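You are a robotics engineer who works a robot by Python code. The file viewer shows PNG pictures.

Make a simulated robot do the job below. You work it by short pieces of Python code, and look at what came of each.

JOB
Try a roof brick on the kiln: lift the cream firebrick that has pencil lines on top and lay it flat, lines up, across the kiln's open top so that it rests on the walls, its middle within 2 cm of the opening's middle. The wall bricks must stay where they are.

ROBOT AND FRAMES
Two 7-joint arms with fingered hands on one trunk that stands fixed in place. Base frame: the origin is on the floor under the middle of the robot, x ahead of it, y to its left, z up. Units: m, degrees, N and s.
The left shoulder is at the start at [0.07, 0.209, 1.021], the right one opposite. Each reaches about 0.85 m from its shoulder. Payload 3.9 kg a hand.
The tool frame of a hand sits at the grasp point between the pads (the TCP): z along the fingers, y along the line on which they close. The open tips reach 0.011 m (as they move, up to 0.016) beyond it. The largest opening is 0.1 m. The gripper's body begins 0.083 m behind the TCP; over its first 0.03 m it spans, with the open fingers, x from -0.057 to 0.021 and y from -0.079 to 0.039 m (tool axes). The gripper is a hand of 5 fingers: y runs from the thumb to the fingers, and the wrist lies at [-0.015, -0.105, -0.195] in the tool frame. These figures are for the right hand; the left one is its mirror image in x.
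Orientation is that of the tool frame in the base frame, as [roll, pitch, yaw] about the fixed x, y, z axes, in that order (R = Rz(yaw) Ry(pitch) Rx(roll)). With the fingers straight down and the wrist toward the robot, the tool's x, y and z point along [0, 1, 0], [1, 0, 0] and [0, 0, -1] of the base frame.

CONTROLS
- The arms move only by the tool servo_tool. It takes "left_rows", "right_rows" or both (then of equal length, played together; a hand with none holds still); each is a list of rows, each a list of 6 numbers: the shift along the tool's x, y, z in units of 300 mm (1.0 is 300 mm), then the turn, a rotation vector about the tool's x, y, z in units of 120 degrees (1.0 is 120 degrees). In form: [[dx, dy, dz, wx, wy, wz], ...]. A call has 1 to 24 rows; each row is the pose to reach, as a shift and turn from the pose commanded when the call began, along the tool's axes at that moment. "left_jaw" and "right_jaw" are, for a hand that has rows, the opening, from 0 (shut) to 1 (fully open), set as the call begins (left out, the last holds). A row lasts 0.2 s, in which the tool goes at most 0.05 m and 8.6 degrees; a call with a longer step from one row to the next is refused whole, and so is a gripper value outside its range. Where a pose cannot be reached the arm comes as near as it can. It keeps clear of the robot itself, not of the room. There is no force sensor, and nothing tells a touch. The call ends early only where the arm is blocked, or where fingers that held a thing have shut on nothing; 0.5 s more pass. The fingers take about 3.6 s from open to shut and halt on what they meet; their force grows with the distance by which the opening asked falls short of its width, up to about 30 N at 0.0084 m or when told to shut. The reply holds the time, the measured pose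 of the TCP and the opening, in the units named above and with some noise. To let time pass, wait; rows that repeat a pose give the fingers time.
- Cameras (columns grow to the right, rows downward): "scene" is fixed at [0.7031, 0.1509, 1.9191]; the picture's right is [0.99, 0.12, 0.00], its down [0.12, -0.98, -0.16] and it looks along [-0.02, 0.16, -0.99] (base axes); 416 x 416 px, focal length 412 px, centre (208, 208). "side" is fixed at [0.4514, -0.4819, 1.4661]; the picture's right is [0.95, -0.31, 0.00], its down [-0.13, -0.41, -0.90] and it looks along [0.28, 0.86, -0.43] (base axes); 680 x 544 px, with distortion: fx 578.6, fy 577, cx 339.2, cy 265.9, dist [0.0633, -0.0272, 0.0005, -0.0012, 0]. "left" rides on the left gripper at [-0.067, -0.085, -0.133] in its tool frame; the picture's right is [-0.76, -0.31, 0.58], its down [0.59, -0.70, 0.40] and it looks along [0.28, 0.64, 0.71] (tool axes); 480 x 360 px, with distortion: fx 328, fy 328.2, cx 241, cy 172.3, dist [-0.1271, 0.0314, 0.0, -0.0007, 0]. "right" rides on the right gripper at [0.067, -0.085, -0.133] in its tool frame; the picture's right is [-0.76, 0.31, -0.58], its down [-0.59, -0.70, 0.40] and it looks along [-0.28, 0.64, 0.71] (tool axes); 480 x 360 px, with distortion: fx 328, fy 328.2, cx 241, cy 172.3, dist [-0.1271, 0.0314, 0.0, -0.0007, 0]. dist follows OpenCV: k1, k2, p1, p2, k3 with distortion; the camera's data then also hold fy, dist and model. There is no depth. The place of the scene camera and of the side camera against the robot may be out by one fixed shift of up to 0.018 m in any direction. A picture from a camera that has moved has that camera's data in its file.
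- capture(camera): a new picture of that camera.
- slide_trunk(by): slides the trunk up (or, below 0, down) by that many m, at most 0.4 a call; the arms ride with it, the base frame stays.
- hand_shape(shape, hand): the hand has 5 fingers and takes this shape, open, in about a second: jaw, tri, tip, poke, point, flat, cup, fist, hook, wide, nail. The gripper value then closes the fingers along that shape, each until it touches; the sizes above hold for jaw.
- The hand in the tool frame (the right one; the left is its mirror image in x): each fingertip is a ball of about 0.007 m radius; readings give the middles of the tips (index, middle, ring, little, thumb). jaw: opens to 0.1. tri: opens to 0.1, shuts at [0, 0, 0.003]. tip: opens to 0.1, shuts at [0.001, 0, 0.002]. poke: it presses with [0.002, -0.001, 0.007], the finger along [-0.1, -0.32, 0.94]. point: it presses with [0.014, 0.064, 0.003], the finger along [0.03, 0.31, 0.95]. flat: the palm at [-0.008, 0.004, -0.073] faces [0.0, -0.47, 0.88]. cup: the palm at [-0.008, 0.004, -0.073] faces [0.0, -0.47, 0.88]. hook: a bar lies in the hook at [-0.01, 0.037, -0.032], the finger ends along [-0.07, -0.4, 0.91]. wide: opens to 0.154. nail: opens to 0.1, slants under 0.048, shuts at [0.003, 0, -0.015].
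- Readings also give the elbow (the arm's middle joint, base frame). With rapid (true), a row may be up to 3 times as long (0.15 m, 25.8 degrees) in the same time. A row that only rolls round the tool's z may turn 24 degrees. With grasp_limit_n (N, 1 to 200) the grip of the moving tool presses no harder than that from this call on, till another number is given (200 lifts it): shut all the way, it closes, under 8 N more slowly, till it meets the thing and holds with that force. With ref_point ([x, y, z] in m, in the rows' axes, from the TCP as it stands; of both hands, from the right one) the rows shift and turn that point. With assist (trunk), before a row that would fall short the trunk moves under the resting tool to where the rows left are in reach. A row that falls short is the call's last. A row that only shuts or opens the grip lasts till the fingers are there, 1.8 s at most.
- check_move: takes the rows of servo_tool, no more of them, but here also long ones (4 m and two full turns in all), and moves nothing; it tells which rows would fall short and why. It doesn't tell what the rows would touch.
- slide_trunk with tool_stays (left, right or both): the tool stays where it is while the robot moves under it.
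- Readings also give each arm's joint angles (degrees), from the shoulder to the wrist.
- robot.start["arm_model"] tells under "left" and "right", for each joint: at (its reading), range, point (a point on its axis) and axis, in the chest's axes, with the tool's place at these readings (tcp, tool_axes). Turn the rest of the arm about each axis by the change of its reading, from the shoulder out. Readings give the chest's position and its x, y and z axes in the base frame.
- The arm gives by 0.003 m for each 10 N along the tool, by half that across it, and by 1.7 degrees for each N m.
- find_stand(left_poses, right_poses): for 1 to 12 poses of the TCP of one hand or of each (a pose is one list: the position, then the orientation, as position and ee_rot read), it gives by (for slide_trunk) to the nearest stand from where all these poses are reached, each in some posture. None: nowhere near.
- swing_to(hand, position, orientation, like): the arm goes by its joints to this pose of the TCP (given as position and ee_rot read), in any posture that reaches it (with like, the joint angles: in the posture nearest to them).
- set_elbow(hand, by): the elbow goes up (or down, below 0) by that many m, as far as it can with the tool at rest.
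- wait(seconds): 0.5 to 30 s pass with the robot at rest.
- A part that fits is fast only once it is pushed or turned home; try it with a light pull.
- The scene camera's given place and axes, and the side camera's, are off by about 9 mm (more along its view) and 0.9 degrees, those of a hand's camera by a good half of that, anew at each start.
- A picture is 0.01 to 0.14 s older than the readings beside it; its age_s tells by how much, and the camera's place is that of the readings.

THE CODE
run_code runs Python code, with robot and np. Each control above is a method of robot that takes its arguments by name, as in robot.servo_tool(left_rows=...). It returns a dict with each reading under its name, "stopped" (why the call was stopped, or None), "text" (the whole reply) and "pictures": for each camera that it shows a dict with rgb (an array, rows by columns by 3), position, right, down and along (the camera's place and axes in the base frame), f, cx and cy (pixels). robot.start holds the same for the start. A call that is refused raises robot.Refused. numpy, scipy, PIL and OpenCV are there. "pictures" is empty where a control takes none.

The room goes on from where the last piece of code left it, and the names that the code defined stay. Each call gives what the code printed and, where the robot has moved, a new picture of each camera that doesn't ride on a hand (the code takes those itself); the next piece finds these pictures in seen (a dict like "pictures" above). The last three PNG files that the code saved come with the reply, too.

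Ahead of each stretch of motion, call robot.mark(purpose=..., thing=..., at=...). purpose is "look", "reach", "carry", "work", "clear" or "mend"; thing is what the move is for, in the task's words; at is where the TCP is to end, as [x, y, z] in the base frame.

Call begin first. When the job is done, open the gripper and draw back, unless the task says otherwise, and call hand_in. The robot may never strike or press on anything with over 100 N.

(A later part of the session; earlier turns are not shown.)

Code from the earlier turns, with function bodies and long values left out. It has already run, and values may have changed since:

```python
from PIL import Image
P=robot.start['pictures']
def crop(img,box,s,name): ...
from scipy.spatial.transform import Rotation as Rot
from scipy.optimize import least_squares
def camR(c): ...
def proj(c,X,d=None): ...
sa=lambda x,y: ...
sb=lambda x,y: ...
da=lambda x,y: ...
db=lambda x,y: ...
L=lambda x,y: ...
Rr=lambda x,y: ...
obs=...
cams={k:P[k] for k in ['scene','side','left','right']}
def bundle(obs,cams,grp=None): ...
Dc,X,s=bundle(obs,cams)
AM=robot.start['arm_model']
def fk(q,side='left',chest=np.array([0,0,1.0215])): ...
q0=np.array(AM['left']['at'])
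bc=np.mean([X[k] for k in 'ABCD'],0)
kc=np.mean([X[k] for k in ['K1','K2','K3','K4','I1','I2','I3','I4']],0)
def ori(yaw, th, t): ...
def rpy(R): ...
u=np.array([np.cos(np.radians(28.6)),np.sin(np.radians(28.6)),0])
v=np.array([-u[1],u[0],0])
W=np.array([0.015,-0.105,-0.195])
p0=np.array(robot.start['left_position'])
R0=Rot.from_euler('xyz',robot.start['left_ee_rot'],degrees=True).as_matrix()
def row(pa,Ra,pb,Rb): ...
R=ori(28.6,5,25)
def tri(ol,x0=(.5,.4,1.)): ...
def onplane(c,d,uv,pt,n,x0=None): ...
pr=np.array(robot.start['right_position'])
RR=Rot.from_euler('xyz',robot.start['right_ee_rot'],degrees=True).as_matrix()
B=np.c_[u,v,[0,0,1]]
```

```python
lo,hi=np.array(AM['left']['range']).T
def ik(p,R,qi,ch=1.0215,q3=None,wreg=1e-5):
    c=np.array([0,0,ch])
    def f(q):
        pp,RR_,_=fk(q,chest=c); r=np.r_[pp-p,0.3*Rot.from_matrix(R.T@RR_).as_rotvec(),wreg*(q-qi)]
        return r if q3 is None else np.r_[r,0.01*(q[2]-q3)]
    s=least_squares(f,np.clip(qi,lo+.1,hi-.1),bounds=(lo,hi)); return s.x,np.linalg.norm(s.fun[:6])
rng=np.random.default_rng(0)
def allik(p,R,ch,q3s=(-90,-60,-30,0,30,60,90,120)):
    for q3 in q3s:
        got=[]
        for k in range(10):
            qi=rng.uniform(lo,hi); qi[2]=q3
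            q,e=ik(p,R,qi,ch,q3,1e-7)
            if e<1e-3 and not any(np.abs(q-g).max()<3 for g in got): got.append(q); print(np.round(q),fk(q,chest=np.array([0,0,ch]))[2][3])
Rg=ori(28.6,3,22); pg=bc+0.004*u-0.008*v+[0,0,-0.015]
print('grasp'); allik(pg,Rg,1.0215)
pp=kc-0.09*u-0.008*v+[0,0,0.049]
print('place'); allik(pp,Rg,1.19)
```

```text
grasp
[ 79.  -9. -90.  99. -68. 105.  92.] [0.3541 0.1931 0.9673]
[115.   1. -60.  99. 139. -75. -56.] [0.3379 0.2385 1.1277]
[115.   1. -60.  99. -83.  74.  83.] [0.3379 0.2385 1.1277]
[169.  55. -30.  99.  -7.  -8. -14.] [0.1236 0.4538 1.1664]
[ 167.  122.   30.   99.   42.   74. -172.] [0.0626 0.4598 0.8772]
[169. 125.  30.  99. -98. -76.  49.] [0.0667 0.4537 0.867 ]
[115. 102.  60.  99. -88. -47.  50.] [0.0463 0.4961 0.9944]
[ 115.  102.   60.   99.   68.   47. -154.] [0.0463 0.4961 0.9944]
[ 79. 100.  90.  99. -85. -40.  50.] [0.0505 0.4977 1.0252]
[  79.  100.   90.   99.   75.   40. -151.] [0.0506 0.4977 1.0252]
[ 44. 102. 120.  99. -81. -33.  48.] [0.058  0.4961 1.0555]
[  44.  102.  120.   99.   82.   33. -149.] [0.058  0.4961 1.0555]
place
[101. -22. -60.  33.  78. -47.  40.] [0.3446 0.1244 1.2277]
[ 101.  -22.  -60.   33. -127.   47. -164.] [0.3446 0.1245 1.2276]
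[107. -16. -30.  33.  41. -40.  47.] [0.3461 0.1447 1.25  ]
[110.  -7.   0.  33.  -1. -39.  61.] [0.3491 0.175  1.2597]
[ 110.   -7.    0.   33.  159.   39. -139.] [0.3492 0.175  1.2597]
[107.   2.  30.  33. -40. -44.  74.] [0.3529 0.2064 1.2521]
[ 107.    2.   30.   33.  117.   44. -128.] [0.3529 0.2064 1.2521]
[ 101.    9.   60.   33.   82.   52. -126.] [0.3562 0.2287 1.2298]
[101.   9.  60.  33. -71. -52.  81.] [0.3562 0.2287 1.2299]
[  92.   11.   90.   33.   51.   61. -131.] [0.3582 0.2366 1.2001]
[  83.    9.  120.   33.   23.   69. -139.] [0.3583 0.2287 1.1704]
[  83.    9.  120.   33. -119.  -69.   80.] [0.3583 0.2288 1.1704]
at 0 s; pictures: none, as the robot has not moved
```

```python
robot.mark(purpose="reach",thing="cream firebrick with pencil lines",at=[float(a) for a in pg])
r=robot.hand_shape(shape='wide',hand='left'); print(r['text'])
c=robot.capture(camera='left')['pictures']['left']; cs=robot.capture(camera='scene')['pictures']['scene']; cd=robot.capture(camera='side')['pictures']['side']
crop(c['rgb'],(0,0,480,360),2,'a.png'); crop(cs['rgb'],(0,40,110,150),9,'b.png'); crop(cd['rgb'],(20,70,200,230),6,'c.png')
```

```text
time: 0.9
left_position: [0.3956, 0.3793, 1.1879]
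left_ee_rot: [-180.0, 0.0, 116.1]
left_finger_gap: 0.1519
left_shape: wide
left_fingertips: [[-0.0058, 0.0815, -0.019], [0.0116, 0.0822, -0.0136], [0.0279, 0.0809, -0.0162], [0.0461, 0.0732, -0.0374], [-0.0003, -0.0849, -0.0133]]
left_joint angles: [160.8, 72.5, 75.4, 100.4, 25.2, 153.3, 159.9]
left_elbow: [0.1125, 0.4751, 1.1269]
right_position: [0.4333, -0.0004, 1.1883]
right_ee_rot: [-179.9, 0.0, 115.9]
right_finger_gap: 0.1
right_shape: jaw
right_fingertips: [[0.006, 0.055, -0.0001], [-0.0109, 0.0571, 0.0042], [-0.0277, 0.0574, 0.0005], [-0.0424, 0.0535, -0.0202], [0.0, -0.0578, 0.0035]]
right_joint angles: [142.2, 32.1, 90.7, 92.1, 80.5, 104.1, -172.0]
right_elbow: [0.2281, -0.3367, 1.2248]
trunk travel left (down, up): [-0.663, 0.177]
chest position: [0.0005, -0.0011, 1.0215]
chest axes: [[1.0, 0.0, 0.0], [0.0, 1.0, 0.0], [0.0, 0.0, 1.0]]
at 1 s; pictures: scene, side, a.png, b.png, c.png
```

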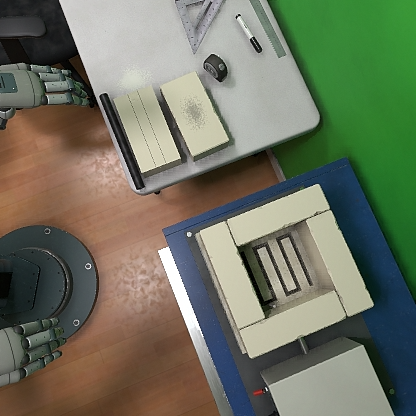

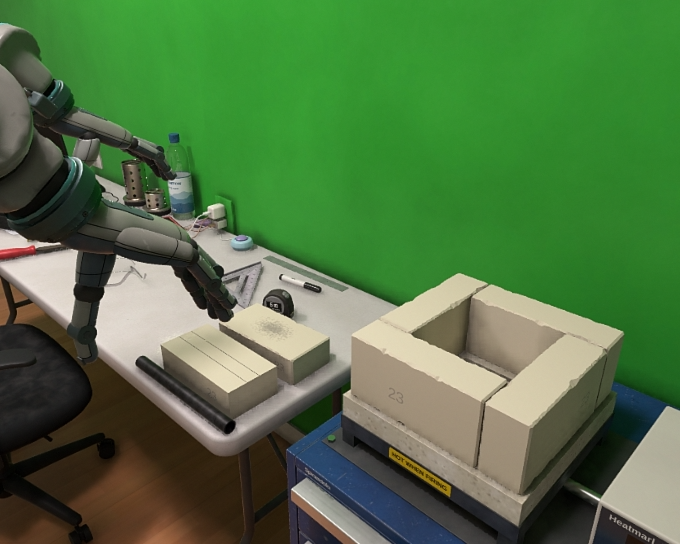

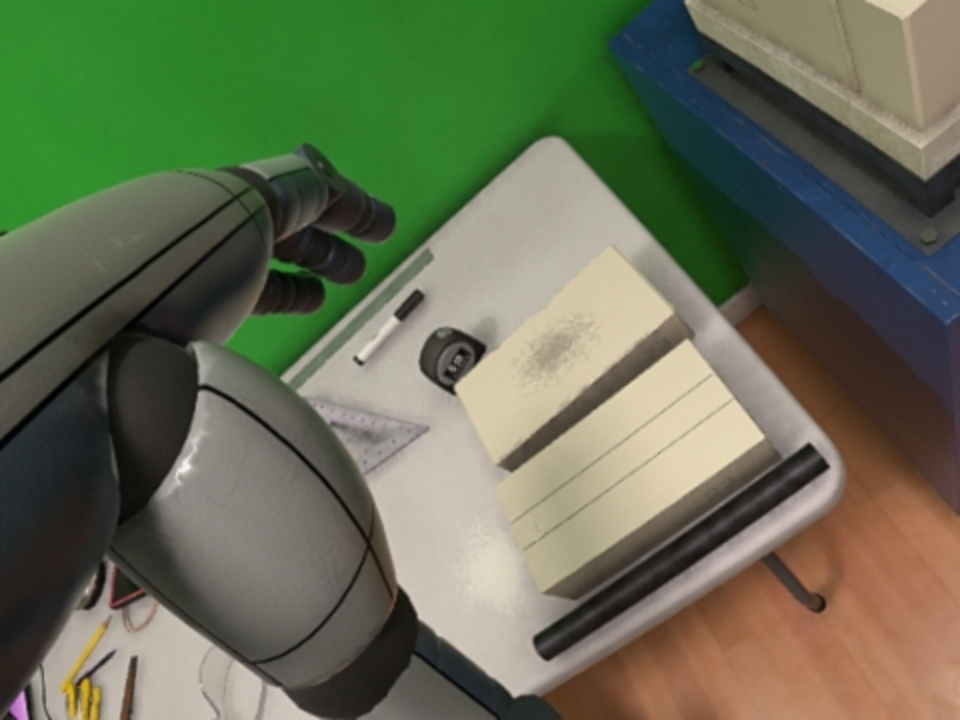

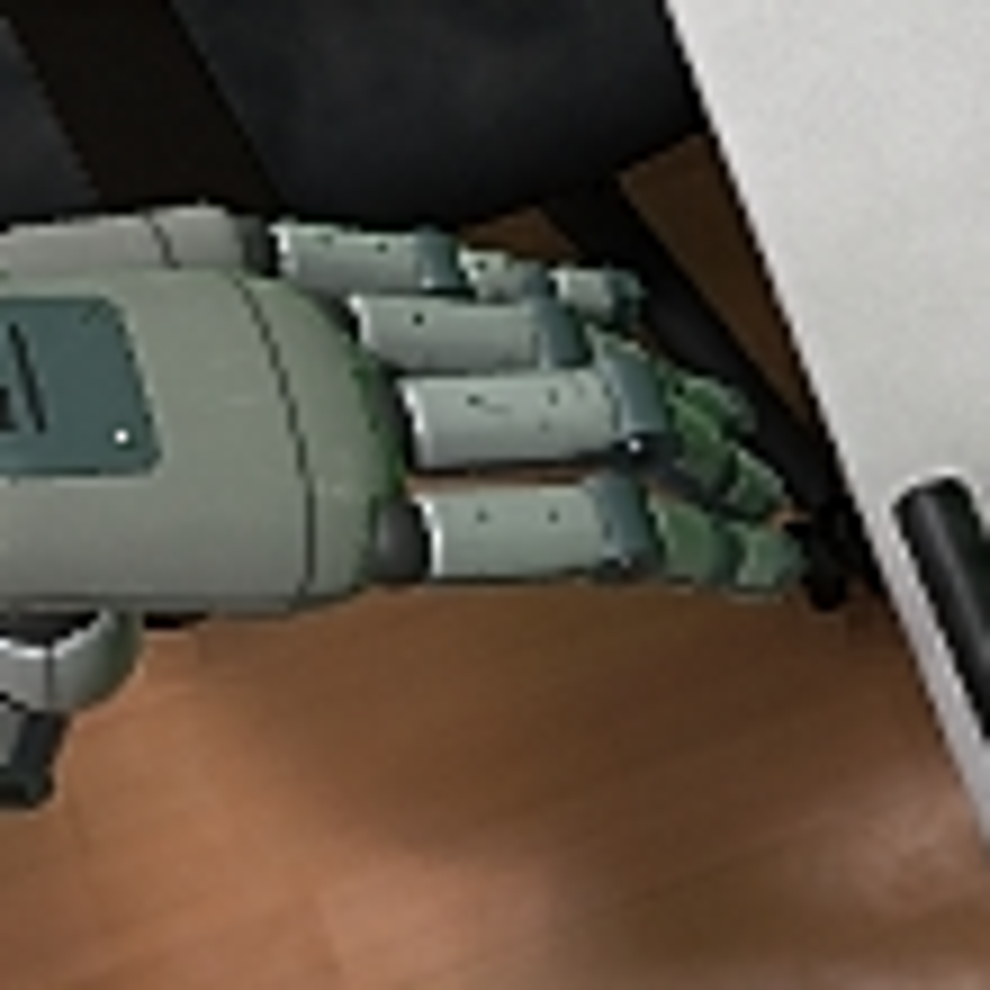

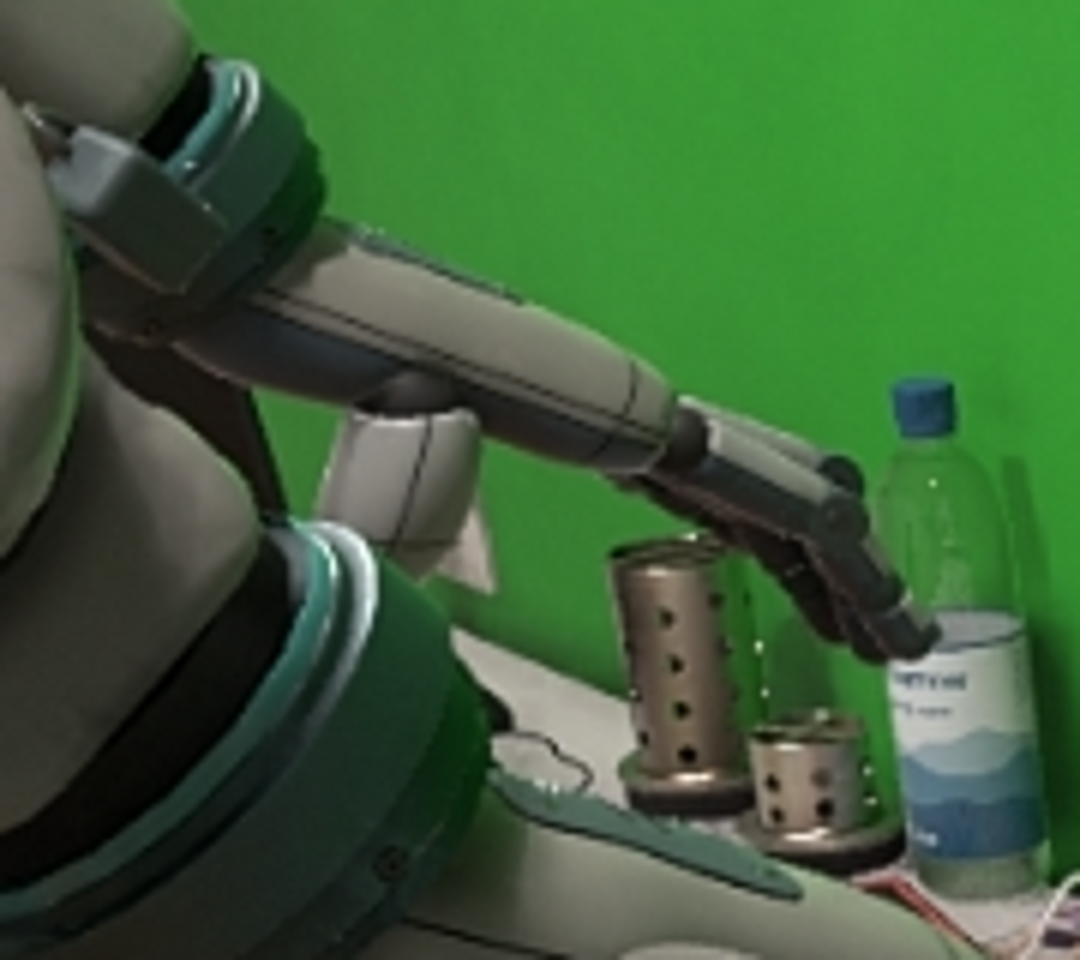

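```python
for n,a,b,d in [('MCP',(398,545),(250,205),(675,440)),('PIP',(620,525),(318,178),(838,517)),('DIP',(725,550),(355,208),(885,597)),('tip',(772,565),(377,222),(912,632))]:
    x,r_=tri([(cs,Dc['scene'],(a[0]/9,a[1]/9+40)),(c,Dc['left'],(b[0]/2,b[1]/2)),(cd,Dc['side'],(d[0]/6+20,d[1]/6+70))],p0)
    print(n,R0.T@(x-p0),r_)
Rg=ori(28.6,5,25); ppre=bc-0.012*u-0.008*v+[0,0,0.10]
qpre,e=ik(ppre,Rg,np.array([85,95,85,99,-85,-45,55.])); print(np.round(qpre),e)
for s in np.linspace(0,1,11):
    q=q0+(qpre-q0)*s; p,R,pts=fk(q); print(p,np.round(rpy(R)),pts[3],pts[5])
print(robot.check_move(left_rows=[row(p0,R0,ppre,Rg)])['text'])
allik(ppre,Rg,1.0215,(-60,-30,0,30,60,90))
```

```text
MCP [-0.0115  0.0275 -0.0811] [-0.4  2.3 -0.8  0.3  1.5  1.1]
PIP [-0.011   0.0636 -0.0567] [ 0.9  3.5 -1.4  0.3  0.4  0.9]
DIP [-0.006   0.0767 -0.0346] [-0.5  1.1 -0.4  0.3  1.  -0.1]
tip [-0.0047  0.0825 -0.0223] [-0.8  0.6 -0.6 -0.1  0.6  1. ]
[ 92. 105.  96. 105. -76. -58.  55.] 7.410167975262213e-07
[0.3953 0.3798 1.1881] [180.   0. 116.] [0.1145 0.475  1.1265] [0.2941 0.3472 1.3831]
[0.4419 0.4749 1.201 ] [164. -23. 114.] [0.1193 0.4809 1.1074] [0.3216 0.3673 1.3536]
[0.4672 0.5524 1.2378] [149. -50. 122.] [0.12   0.486  1.0886] [0.3446 0.3872 1.3215]
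[0.4785 0.5964 1.2888] [102. -76. 165.] [0.1169 0.4903 1.0708] [0.3627 0.4068 1.2877]
[0.4877 0.5983 1.3375] [  6. -61. -98.] [0.1102 0.4937 1.0547] [0.3759 0.4261 1.2529]
[0.5055 0.5616 1.3625] [-10. -29. -81.] [0.1003 0.4961 1.041 ] [0.384  0.4447 1.218 ]
[0.5349 0.5027 1.3447] [-15.   6. -74.] [0.0878 0.4977 1.0302] [0.3872 0.4627 1.1837]
[0.5673 0.4471 1.2745] [-17.  43. -70.] [0.0732 0.4984 1.0228] [0.3857 0.4799 1.1509]
[0.5852 0.4207 1.1592] [-23.  80. -73.] [0.0573 0.4981 1.0191] [0.38   0.4962 1.1204]
[0.5692 0.4395 1.0243] [171.  62. 120.] [0.0407 0.4969 1.0192] [0.3706 0.5115 1.0928]
[0.5091 0.5033 0.9073] [175.  25. 119.] [0.0243 0.4948 1.0234] [0.3581 0.5256 1.0687]
left hand would fall short: row 1 (row 1: joint 3, 7 at its end (1 is at the shoulder); short by 0.234 m and 19.0 degrees; another posture of the arm reaches the last pose; with assist the robot looks for a place from which the rows are in reach)
left fingertips at the last pose, as now bent (base frame): [[0.577, 0.547, 0.934], [0.571, 0.559, 0.922], [0.562, 0.572, 0.916], [0.541, 0.59, 0.928], [0.433, 0.465, 0.912]]
[ 138.    1.  -60.  105. -100.   69.   91.] [0.2745 0.2373 1.2246]
[138.   1. -60. 105. 118. -69. -52.] [0.2745 0.2373 1.2247]
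[ 138.  108.   60.  105.   59.   72. -162.] [0.0382 0.4909 0.9645]
[138. 108.  60. 105. -81. -72.  58.] [0.0382 0.4909 0.9645]
[  99.  105.   90.  105.   71.   60. -157.] [0.0257 0.4949 1.0143]
[ 99. 105.  90. 105. -77. -60.  55.] [0.0257 0.4949 1.0143]
at 1 s; pictures: scene, side
```

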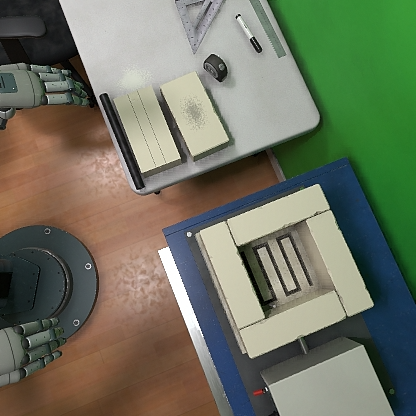

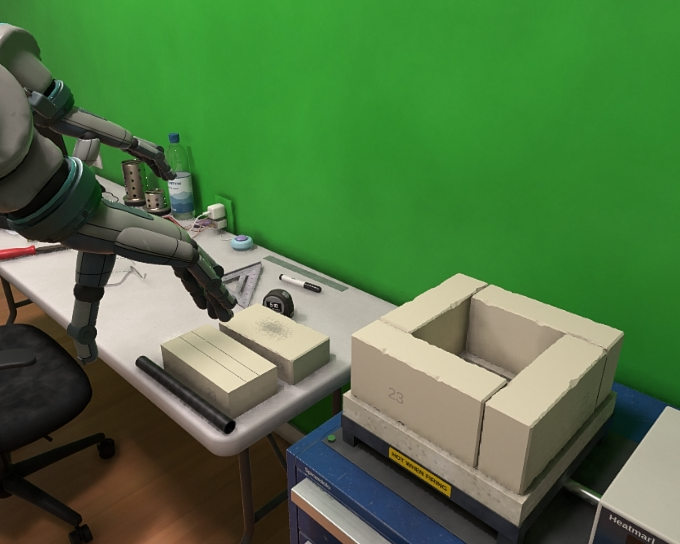

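```python
for t in (12,22):
    Rg=ori(28.6,5,t); print('t',t)
    q=np.array([90,105,95,105,72,58,-155.])
    for nm,p,ch in [('pre',bc-0.012*u-0.008*v+[0,0,0.08],1.0215),('grasp',bc-0.008*v+[0,0,-0.02],1.0215),('lift',bc-0.008*v+[0,0,0.22],1.19),
        ('mid',np.array([0.66,0.33,1.08]),1.19),('over',kc-0.09*u-0.008*v+[0,0,0.07],1.19),('place',kc-0.09*u-0.008*v+[0,0,0.044],1.19),('back',kc-0.25*u-0.008*v+[0,0,0.09],1.19),('back2',kc-0.25*u-0.008*v+[0,0,0.03],1.19)]:
        q,e=ik(p,Rg,q,ch); print(nm,np.round(q),round(e,4))
        if nm=='pre': qpre=q
for s in np.linspace(0,1,11):
    q=q0+(qpre-q0)*s; p,R,pts=fk(q); print(p,np.round(rpy(R)))
```

```text
t 12
pre [  88.  102.   98.  107.   57.   66. -154.] 0.0
grasp [  83.   99.   88.  104.   54.   48. -143.] 0.0
lift [  87.  100.   95.  105.   57.   60. -152.] 0.0
mid [  96.   64.   93.   93.   39.   80. -136.] 0.0
over [  94.   -3.   97.   11.   42.   68. -145.] 0.003
place [  92.   -3.   96.   11.   42.   65. -143.] 0.0017
back [ 101.   24.   86.   80.   30.   95. -116.] 0.0
back2 [  96.   24.   84.   82.   26.   91. -110.] 0.0
t 22
pre [  90.  105.   95.  106.   69.   57. -155.] 0.0
grasp [  85.  101.   84.  102.   70.   38. -147.] 0.0
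lift [  88.  103.   92.  103.   70.   51. -153.] 0.0
mid [  96.   69.   91.   95.   47.   68. -129.] 0.0
over [  93.   13.   91.   36.   47.   64. -129.] 0.0
place [  91.   13.   91.   37.   46.   61. -126.] 0.0
back [ 101.   30.   85.   88.   32.   85. -103.] 0.0
back2 [ 95.  30.  83.  89.  27.  81. -97.] 0.0
[0.3953 0.3798 1.1881] [180.   0. 116.]
[0.4109 0.4169 1.1546] [-173.  -21.   84.]
[0.4361 0.454  1.127 ] [-155.  -34.   45.]
[0.4695 0.4825 1.1028] [-132.  -34.    1.]
[0.5051 0.4975 1.0791] [-114.  -23.  -37.]
[0.5348 0.4989 1.0535] [-106.   -5.  -68.]
[0.5526 0.4913 1.0244] [-107.   13.  -97.]
[0.5559 0.4818 0.9917] [-117.   31. -127.]
[0.5464 0.4777 0.9561] [-138.   41. -166.]
[0.529  0.4842 0.92  ] [-166.   38.  151.]
[0.5091 0.5033 0.8873] [175.  22. 119.]
at 1 s; pictures: none, as the robot has not moved
```

```python
Rg=ori(28.6,5,22); ppre=bc-0.015*u-0.008*v+[0,0,0.085]
robot.mark(purpose="reach",thing="cream firebrick with pencil lines",at=[float(a) for a in ppre])
r=robot.swing_to(hand='left',position=[float(a) for a in ppre],orientation=[float(a) for a in rpy(Rg)],like=[float(a) for a in qpre]); print(r['text'])
def pose(r): return np.array(r['left_position']),Rot.from_euler('xyz',r['left_ee_rot'],degrees=True).as_matrix()
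def tips(r):
    p,R=pose(r); return p+np.array(r['left_fingertips'])@R.T
r1=robot.capture(camera='left'); c1=r1['pictures']['left']
crop(c1['rgb'],(0,0,480,360),3,'a.png')
print((tips(r1)-bc)@B)
```

```text
time: 7.0
left_position: [0.5063, 0.501, 0.8924]
left_ee_rot: [175.0, 22.1, 118.7]
left_finger_gap: 0.1538
left_shape: wide
left_fingertips: [[-0.006, 0.0829, -0.0198], [0.0109, 0.0837, -0.0166], [0.027, 0.0855, -0.0186], [0.0463, 0.0768, -0.042], [0.0001, -0.0847, -0.013]]
left_joint angles: [95.1, 105.0, 91.6, 106.4, 67.9, 59.2, -155.1]
left_elbow: [0.0235, 0.4966, 1.0173]
right_position: [0.4333, -0.0004, 1.1883]
right_ee_rot: [-179.9, 0.0, 115.9]
right_finger_gap: 0.1
right_shape: jaw
right_fingertips: [[0.006, 0.055, -0.0001], [-0.0109, 0.0571, 0.0042], [-0.0277, 0.0574, 0.0005], [-0.0424, 0.0535, -0.0202], [0.0, -0.0578, 0.0035]]
right_joint angles: [142.2, 32.1, 90.7, 92.1, 80.5, 104.1, -172.0]
right_elbow: [0.2281, -0.3367, 1.2248]
trunk travel left (down, up): [-0.663, 0.177]
chest position: [0.0005, -0.0011, 1.0215]
chest axes: [[1.0, 0.0, 0.0], [0.0, 1.0, 0.0], [0.0, 0.0, 1.0]]
Traceback (most recent call last):
  File "code11", line 10, in <module>
    print((tips(r1)-bc)@B)
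           ~~~~^^^^
  File "code11", line 7, in tips
    p,R=pose(r); return p+np.array(r['left_fingertips'])@R.T
        ~~~~^^^
  File "code11", line 5, in pose
    def pose(r): return np.array(r['left_position']),Rot.from_euler('xyz',r['left_ee_rot'],degrees=True).as_matrix()
                                 ~^^^^^^^^^^^^^^^^^
KeyError: 'left_position'
at 7 s; pictures: scene, side, a.png
```

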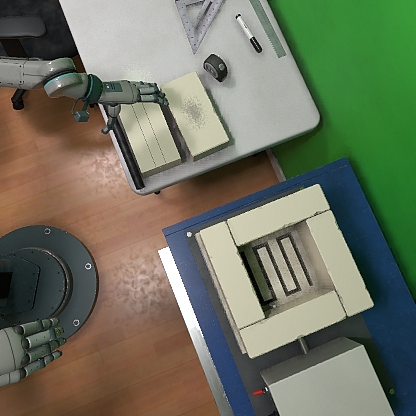

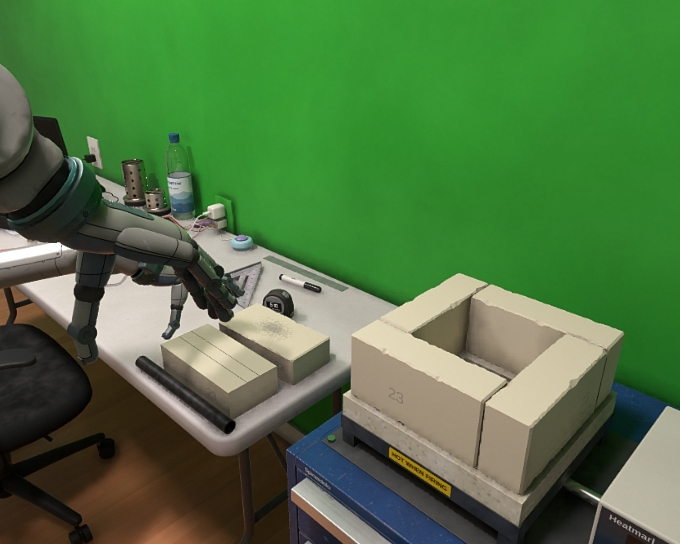

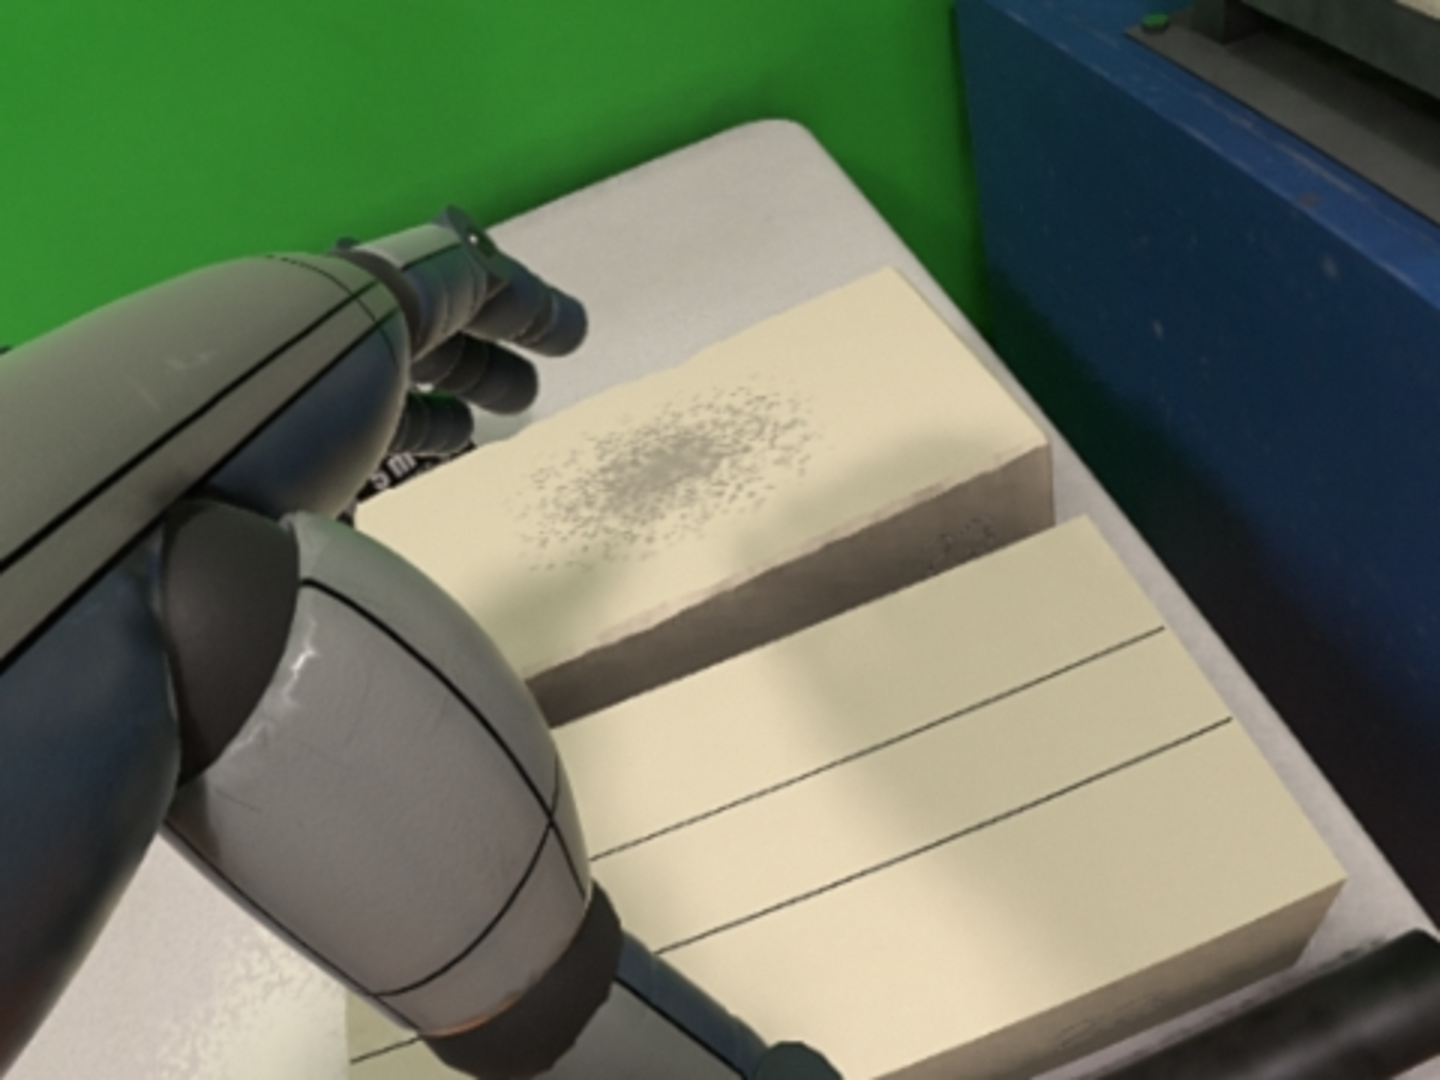

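```python
cams['l1']=c1; cams['scene1']=seen['scene']; cams['side1']=seen['side']
grp={'scene':'scene','side':'side','left':'left','right':'right','l1':'left','scene1':'scene','side1':'side'}
L1=lambda x,y:('l1',(x/3,y/3))
obs['C'].append(L1(1087,514)); obs['D'].append(L1(1346,879)); obs['G'].append(L1(893,266)); obs['H'].append(L1(1049,441)); obs['F'].append(L1(355,504)); obs['bolt2'].append(L1(1156,22))
obs['ln1']=[sa(516,681),da(697,478),L(712,374),L1(1165,628)]
obs['ln2']=[sa(457,704),da(636,511),L(733,399),L1(1232,718)]
T=tips(r); print((T-bc)@B)
print(proj(c1,T,Dc['left'])*3)
print(proj(seen['side'],T,Dc['side']),proj(seen['scene'],T,Dc['scene']))
from PIL import ImageDraw
def overlay(c,d,pts,box,s,name,lines=()):
    im=Image.fromarray(c['rgb']).crop(box); im=im.resize((im.width*s,im.height*s),Image.BICUBIC); dr=ImageDraw.Draw(im)
    uv=(proj(c,pts,d)-box[:2])*s
    for x,y in uv: dr.ellipse((x-3,y-3,x+3,y+3),fill='red')
    for i,j in lines: dr.line((*uv[i],*uv[j]),fill='red')
    im.save(name)
overlay(seen['side'],Dc['side'],T,(140,260,260,360),9,'a.png')
overlay(seen['scene'],Dc['scene'],T,(85,70,185,150),11,'b.png')
```

```text
[[ 0.0653 -0.004   0.1124]
 [ 0.0663  0.0105  0.1031]
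 [ 0.0679  0.0262  0.0991]
 [ 0.0572  0.0526  0.1127]
 [-0.1011 -0.0067  0.0903]]
[[ 569.2128  332.8488]
 [ 523.0278  389.4461]
 [ 464.5282  426.458 ]
 [ 321.6126  460.8997]
 [ 896.0842 1288.6471]]
[[241.2141 295.2792]
 [237.5144 296.7807]
 [233.5503 295.7158]
 [220.847  287.3864]
 [168.4487 338.0725]] [[165.6995 105.6437]
 [164.3464 101.955 ]
 [162.8661  97.0032]
 [154.7345  87.1085]
 [105.8881 132.7   ]]
at 7 s; pictures: a.png, b.png
```

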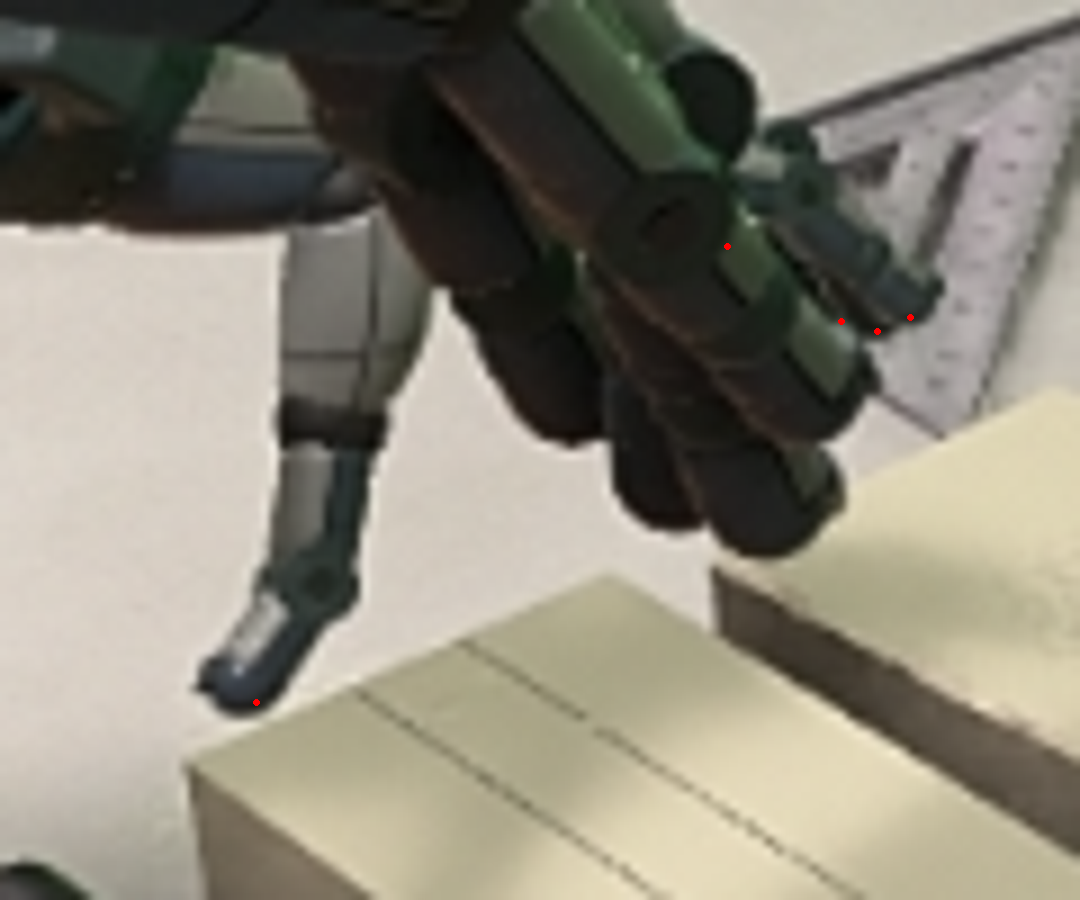

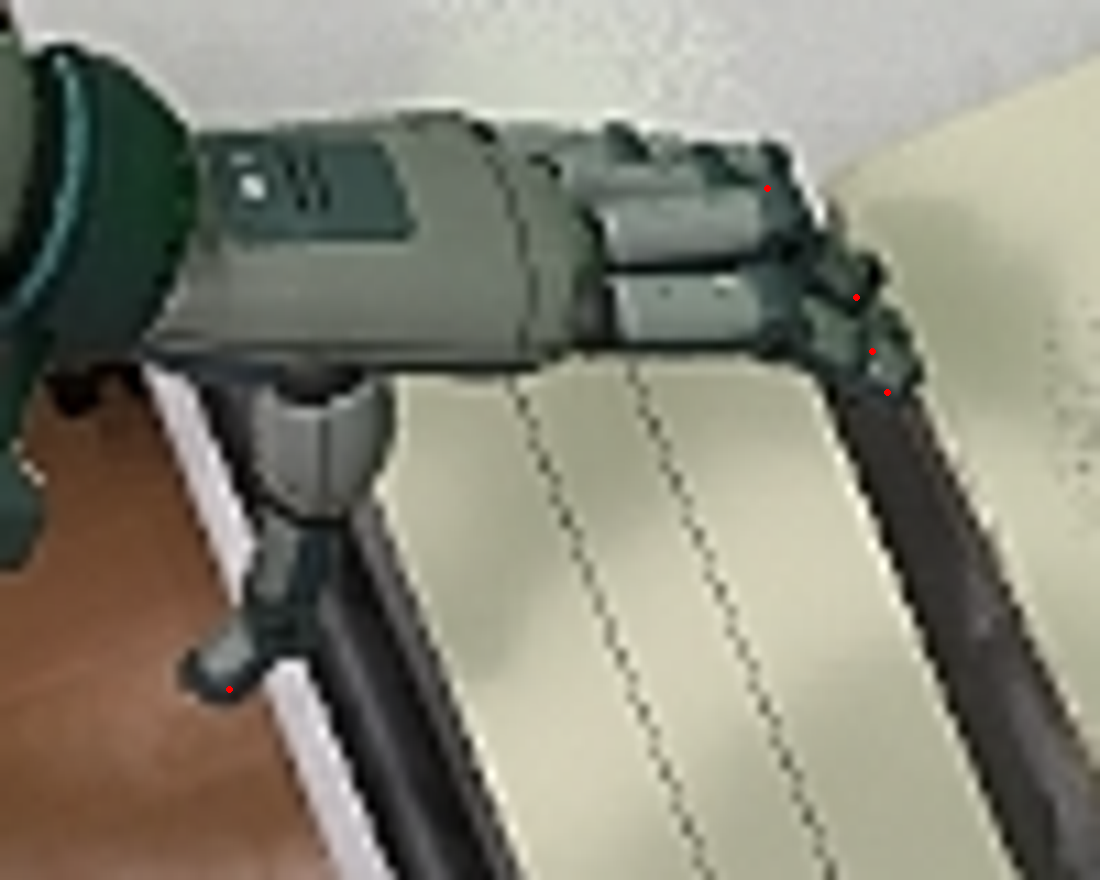

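```python
known=[('side1',T[4],(243/9+140,682/9+260),1),('scene1',T[4],(218/11+85,672/11+70),1),('side1',T[0],(908/9+140,298/9+260),1),('scene1',T[0],(890/11+85,370/11+70),1),
('l1',T[0],(556/3,324/3),2),('l1',T[1],(507/3,384/3),2),('l1',T[2],(448/3,422/3),2)]
Tr=pr+np.array(robot.start['right_fingertips'])@RR.T
known+=[('side',Tr[4],(240/5+40,868/5+180),2),('side',Tr[3],(945/5+40,608/5+180),2),('side',Tr[2],(930/5+40,672/5+180),2),('right',Tr[0],(535/2,323/2),2),('right',Tr[1],(567/2,357/2),2),('right',Tr[2],(609/2,380/2),2)]
def bundle(obs,cams,grp,known,x0={}):
    names=list(obs); cn=sorted(set(grp.values()))
    def res(vv):
        D=dict(zip(cn,vv[:6*len(cn)].reshape(-1,6))); XX=vv[6*len(cn):].reshape(-1,3); r=[]
        for n,x in zip(names,XX):
            for c,uv in obs[n]: r+=list((proj(cams[c],x,D[grp[c]])[0]-uv)/0.6)
        for c,x,uv,sg in known: r+=list((proj(cams[c],x,D[grp[c]])[0]-uv)/sg)
        Z=dict(zip(names,XX[:,2]))
        for g in (['A','B','C','D','ln1','ln2'],['K1','K2','K3','K4','I1','I2','I3','I4']):
            z=np.array([Z[k] for k in g]); r+=list((z-z.mean())/0.0007)
        for c in cn:
            s=1 if c in('scene','side') else .55
            r+=list(D[c][:3]/(0.008*s))+list(D[c][3:]/(np.radians(0.6)*s))
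        return np.array(r)
    v0=np.r_[np.zeros(6*len(cn)),np.concatenate([x0.get(n,[.6,.45,.8]) for n in names])]
    s=least_squares(res,v0,loss='soft_l1',f_scale=2)
    return dict(zip(cn,s.x[:6*len(cn)].reshape(-1,6))),dict(zip(names,s.x[6*len(cn):].reshape(-1,3))),s
for kn in ([],known):
    D2,X2,s=bundle(obs,cams,grp,kn,X)
    for c_ in D2: print(c_,D2[c_][:3],np.degrees(D2[c_][3:]))
    for n in ['A','B','C','D','E','H','Cb','ln1']: print(n,(X2[n]-bc)@B,[np.round(proj(cams[c_],X2[n],D2[grp[c_]])[0]-uv,1).tolist() for c_,uv in obs[n]])
    print([np.round(proj(cams[c_],x,D2[grp[c_]])[0]-uv,1).tolist() for c_,x,uv,sg in known])
    print('bc',np.mean([X2[k] for k in 'ABCD'],0),'kc',np.mean([X2[k] for k in ['K1','K2','K3','K4','I1','I2','I3','I4']],0))
```

```text
left [0.0016 0.0016 0.0028] [ 0.4753  0.151  -0.216 ]
right [-0.0023 -0.0019 -0.0074] [ 0.1171 -0.3285  0.446 ]
scene [0.0051 0.0138 0.0103] [ 0.3472 -0.9814 -0.0304]
side [ 0.0025 -0.0039  0.0028] [0.2633 0.4094 0.1484]
A [-0.0622  0.1137 -0.0002] [[-0.2, 0.9], [0.1, 0.2], [-0.7, -0.1]]
B [ 0.0536  0.113  -0.0001] [[0.3, 0.7], [0.4, -0.2], [-0.3, 0.7]]
C [ 0.0529 -0.1133 -0.0001] [[-0.2, -0.3], [-0.3, -0.2], [-0.1, -0.6], [0.3, 0.7], [-0.1, 0.2]]
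D [-0.0604 -0.1131 -0.0005] [[0.2, -0.0], [-0.3, 0.0], [-0.2, 0.1], [-0.1, -0.3], [0.2, -0.1]]
E [ 0.0744  0.1045 -0.0027] [[-0.1, 0.1], [0.2, -0.0], [-0.1, 0.1]]
H [ 0.0875 -0.1197 -0.0042] [[-0.3, -0.4], [-0.0, 0.8], [-0.1, 0.4], [0.2, -0.1], [0.0, -0.3]]
Cb [ 0.0521 -0.1126 -0.0625] [[0.1, 0.3], [0.2, -0.0], [-0.3, -0.1]]
ln1 [ 0.0109 -0.1121 -0.0002] [[0.1, -0.2], [-0.2, -0.1], [0.6, -0.3], [-0.2, 0.0]]
[[3.1, 1.5], [2.3, 1.2], [2.0, 1.1], [1.2, 1.5], [1.3, 0.2], [2.3, -0.9], [2.5, -1.2], [6.5, 4.7], [4.3, 5.1], [3.6, 4.4], [-3.7, -2.5], [-4.4, -3.5], [-3.8, -2.7]]
bc [0.5122 0.5143 0.807 ] kc [0.8949 0.1713 0.9922]
left [0.0019 0.0012 0.0078] [ 0.3153  0.0565 -0.1978]
right [-0.0044 -0.0037 -0.002 ] [ 0.1561 -0.4509  0.3973]
scene [0.0056 0.015  0.0154] [ 0.2833 -1.1587  0.0028]
side [0.0048 0.0015 0.0077] [0.0926 0.3814 0.2495]
A [-0.058   0.1124 -0.0035] [[-0.2, 0.7], [0.0, 0.1], [-0.6, -0.1]]
B [ 0.0576  0.1118 -0.0034] [[0.4, 0.6], [0.4, -0.2], [-0.3, 0.8]]
C [ 0.057  -0.1144 -0.0033] [[-0.1, -0.4], [-0.3, -0.2], [-0.1, -0.7], [0.3, 0.7], [-0.1, 0.3]]
D [-0.0564 -0.114  -0.0038] [[0.1, -0.1], [-0.4, -0.1], [-0.1, 0.0], [-0.1, -0.1], [0.2, -0.2]]
E [ 0.0782  0.103  -0.0056] [[-0.1, 0.0], [0.2, -0.0], [-0.0, 0.1]]
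H [ 0.0914 -0.1208 -0.0071] [[-0.2, -0.5], [-0.0, 0.7], [-0.2, 0.4], [0.2, -0.1], [0.1, -0.3]]
Cb [ 0.0561 -0.1138 -0.0654] [[0.1, 0.3], [0.2, -0.0], [-0.3, -0.1]]
ln1 [ 0.0149 -0.1131 -0.0034] [[0.1, -0.3], [-0.3, -0.1], [0.7, -0.4], [-0.2, 0.1]]
[[0.5, 0.3], [0.4, 0.8], [-0.0, 0.1], [-0.3, 1.0], [-1.0, 0.1], [-0.3, -0.5], [-0.5, -0.5], [0.5, 0.6], [0.2, 1.0], [-0.4, 0.7], [-0.4, -0.3], [-0.8, -0.9], [0.2, 0.1]]
bc [0.5163 0.5152 0.8038] kc [0.8979 0.1724 0.9889]
at 7 s; pictures: none, as the robot has not moved
```

```python
Dc,X=D2,X2
bc=np.mean([X[k] for k in 'ABCD'],0); kc=np.mean([X[k] for k in ['K1','K2','K3','K4','I1','I2','I3','I4']],0)
Z=np.array([0,0,1.])
cmd=[ppre.copy(),Rg.copy()]
def rows_for(path): return [[float(a) for a in row(cmd[0],cmd[1],p,R)] for p,R in path]
def go(path,**k):
    global r
    r=robot.servo_tool(left_rows=rows_for(path),**k); cmd[0],cmd[1]=path[-1][0].copy(),path[-1][1].copy()
    print('stopped',r['stopped'],'t',r['time'],'pos',r['left_position'],'err',np.array(r['left_position'])-cmd[0],r['left_ee_rot'],'gap',r['left_finger_gap'],r['left_joint angles'],r['chest position'])
    return r
def line(pa,pb,R,n,ease=True):
    s=np.arange(1,n+1)/n
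    if ease: s=0.5*s+0.5*(3*s**2-2*s**3)
    return [(pa+(pb-pa)*a,R) for a in s]
p1=bc-0.001*u-0.008*v+0.016*Z
robot.mark(purpose="reach",thing="cream firebrick with pencil lines",at=[float(a) for a in bc-0.008*v-0.024*Z])
go(line(cmd[0],p1,Rg,5),left_jaw=0.85)
print(r['left_fingertips']); T=tips(r); print((T-bc)@B)
def snap(): return {k:robot.capture(camera=k)['pictures'][k] for k in ('left','scene','side','right')}
S=snap()
overlay(S['left'],Dc['left'],np.r_[T,[X[k] for k in 'CDGH']],(0,0,480,360),3,'a.png')
overlay(S['side'],Dc['side'],T,(130,280,290,440),7,'b.png')
overlay(S['scene'],Dc['scene'],T,(85,70,205,190),9,'c.png')
```

```text
stopped None t 8.4 pos [0.5203, 0.5059, 0.8189] err [ 0.001  -0.0018 -0.0009] [175.1, 22.2, 118.8] gap 0.1306 [93.1, 102.3, 81.6, 102.9, 68.7, 45.2, -149.7] [0.0005, -0.0011, 1.0215]
[[-0.0062, 0.0706, -0.01], [0.011, 0.0713, -0.0057], [0.0269, 0.0735, -0.0089], [0.044, 0.0676, -0.0327], [-0.0003, -0.0747, -0.0048]]
[[ 0.0685 -0.0095  0.0323]
 [ 0.0695  0.0048  0.0219]
 [ 0.0714  0.0208  0.019 ]
 [ 0.0634  0.0454  0.034 ]
 [-0.0758 -0.0112  0.0138]]
at 8 s; pictures: scene, side, a.png, b.png, c.png
```

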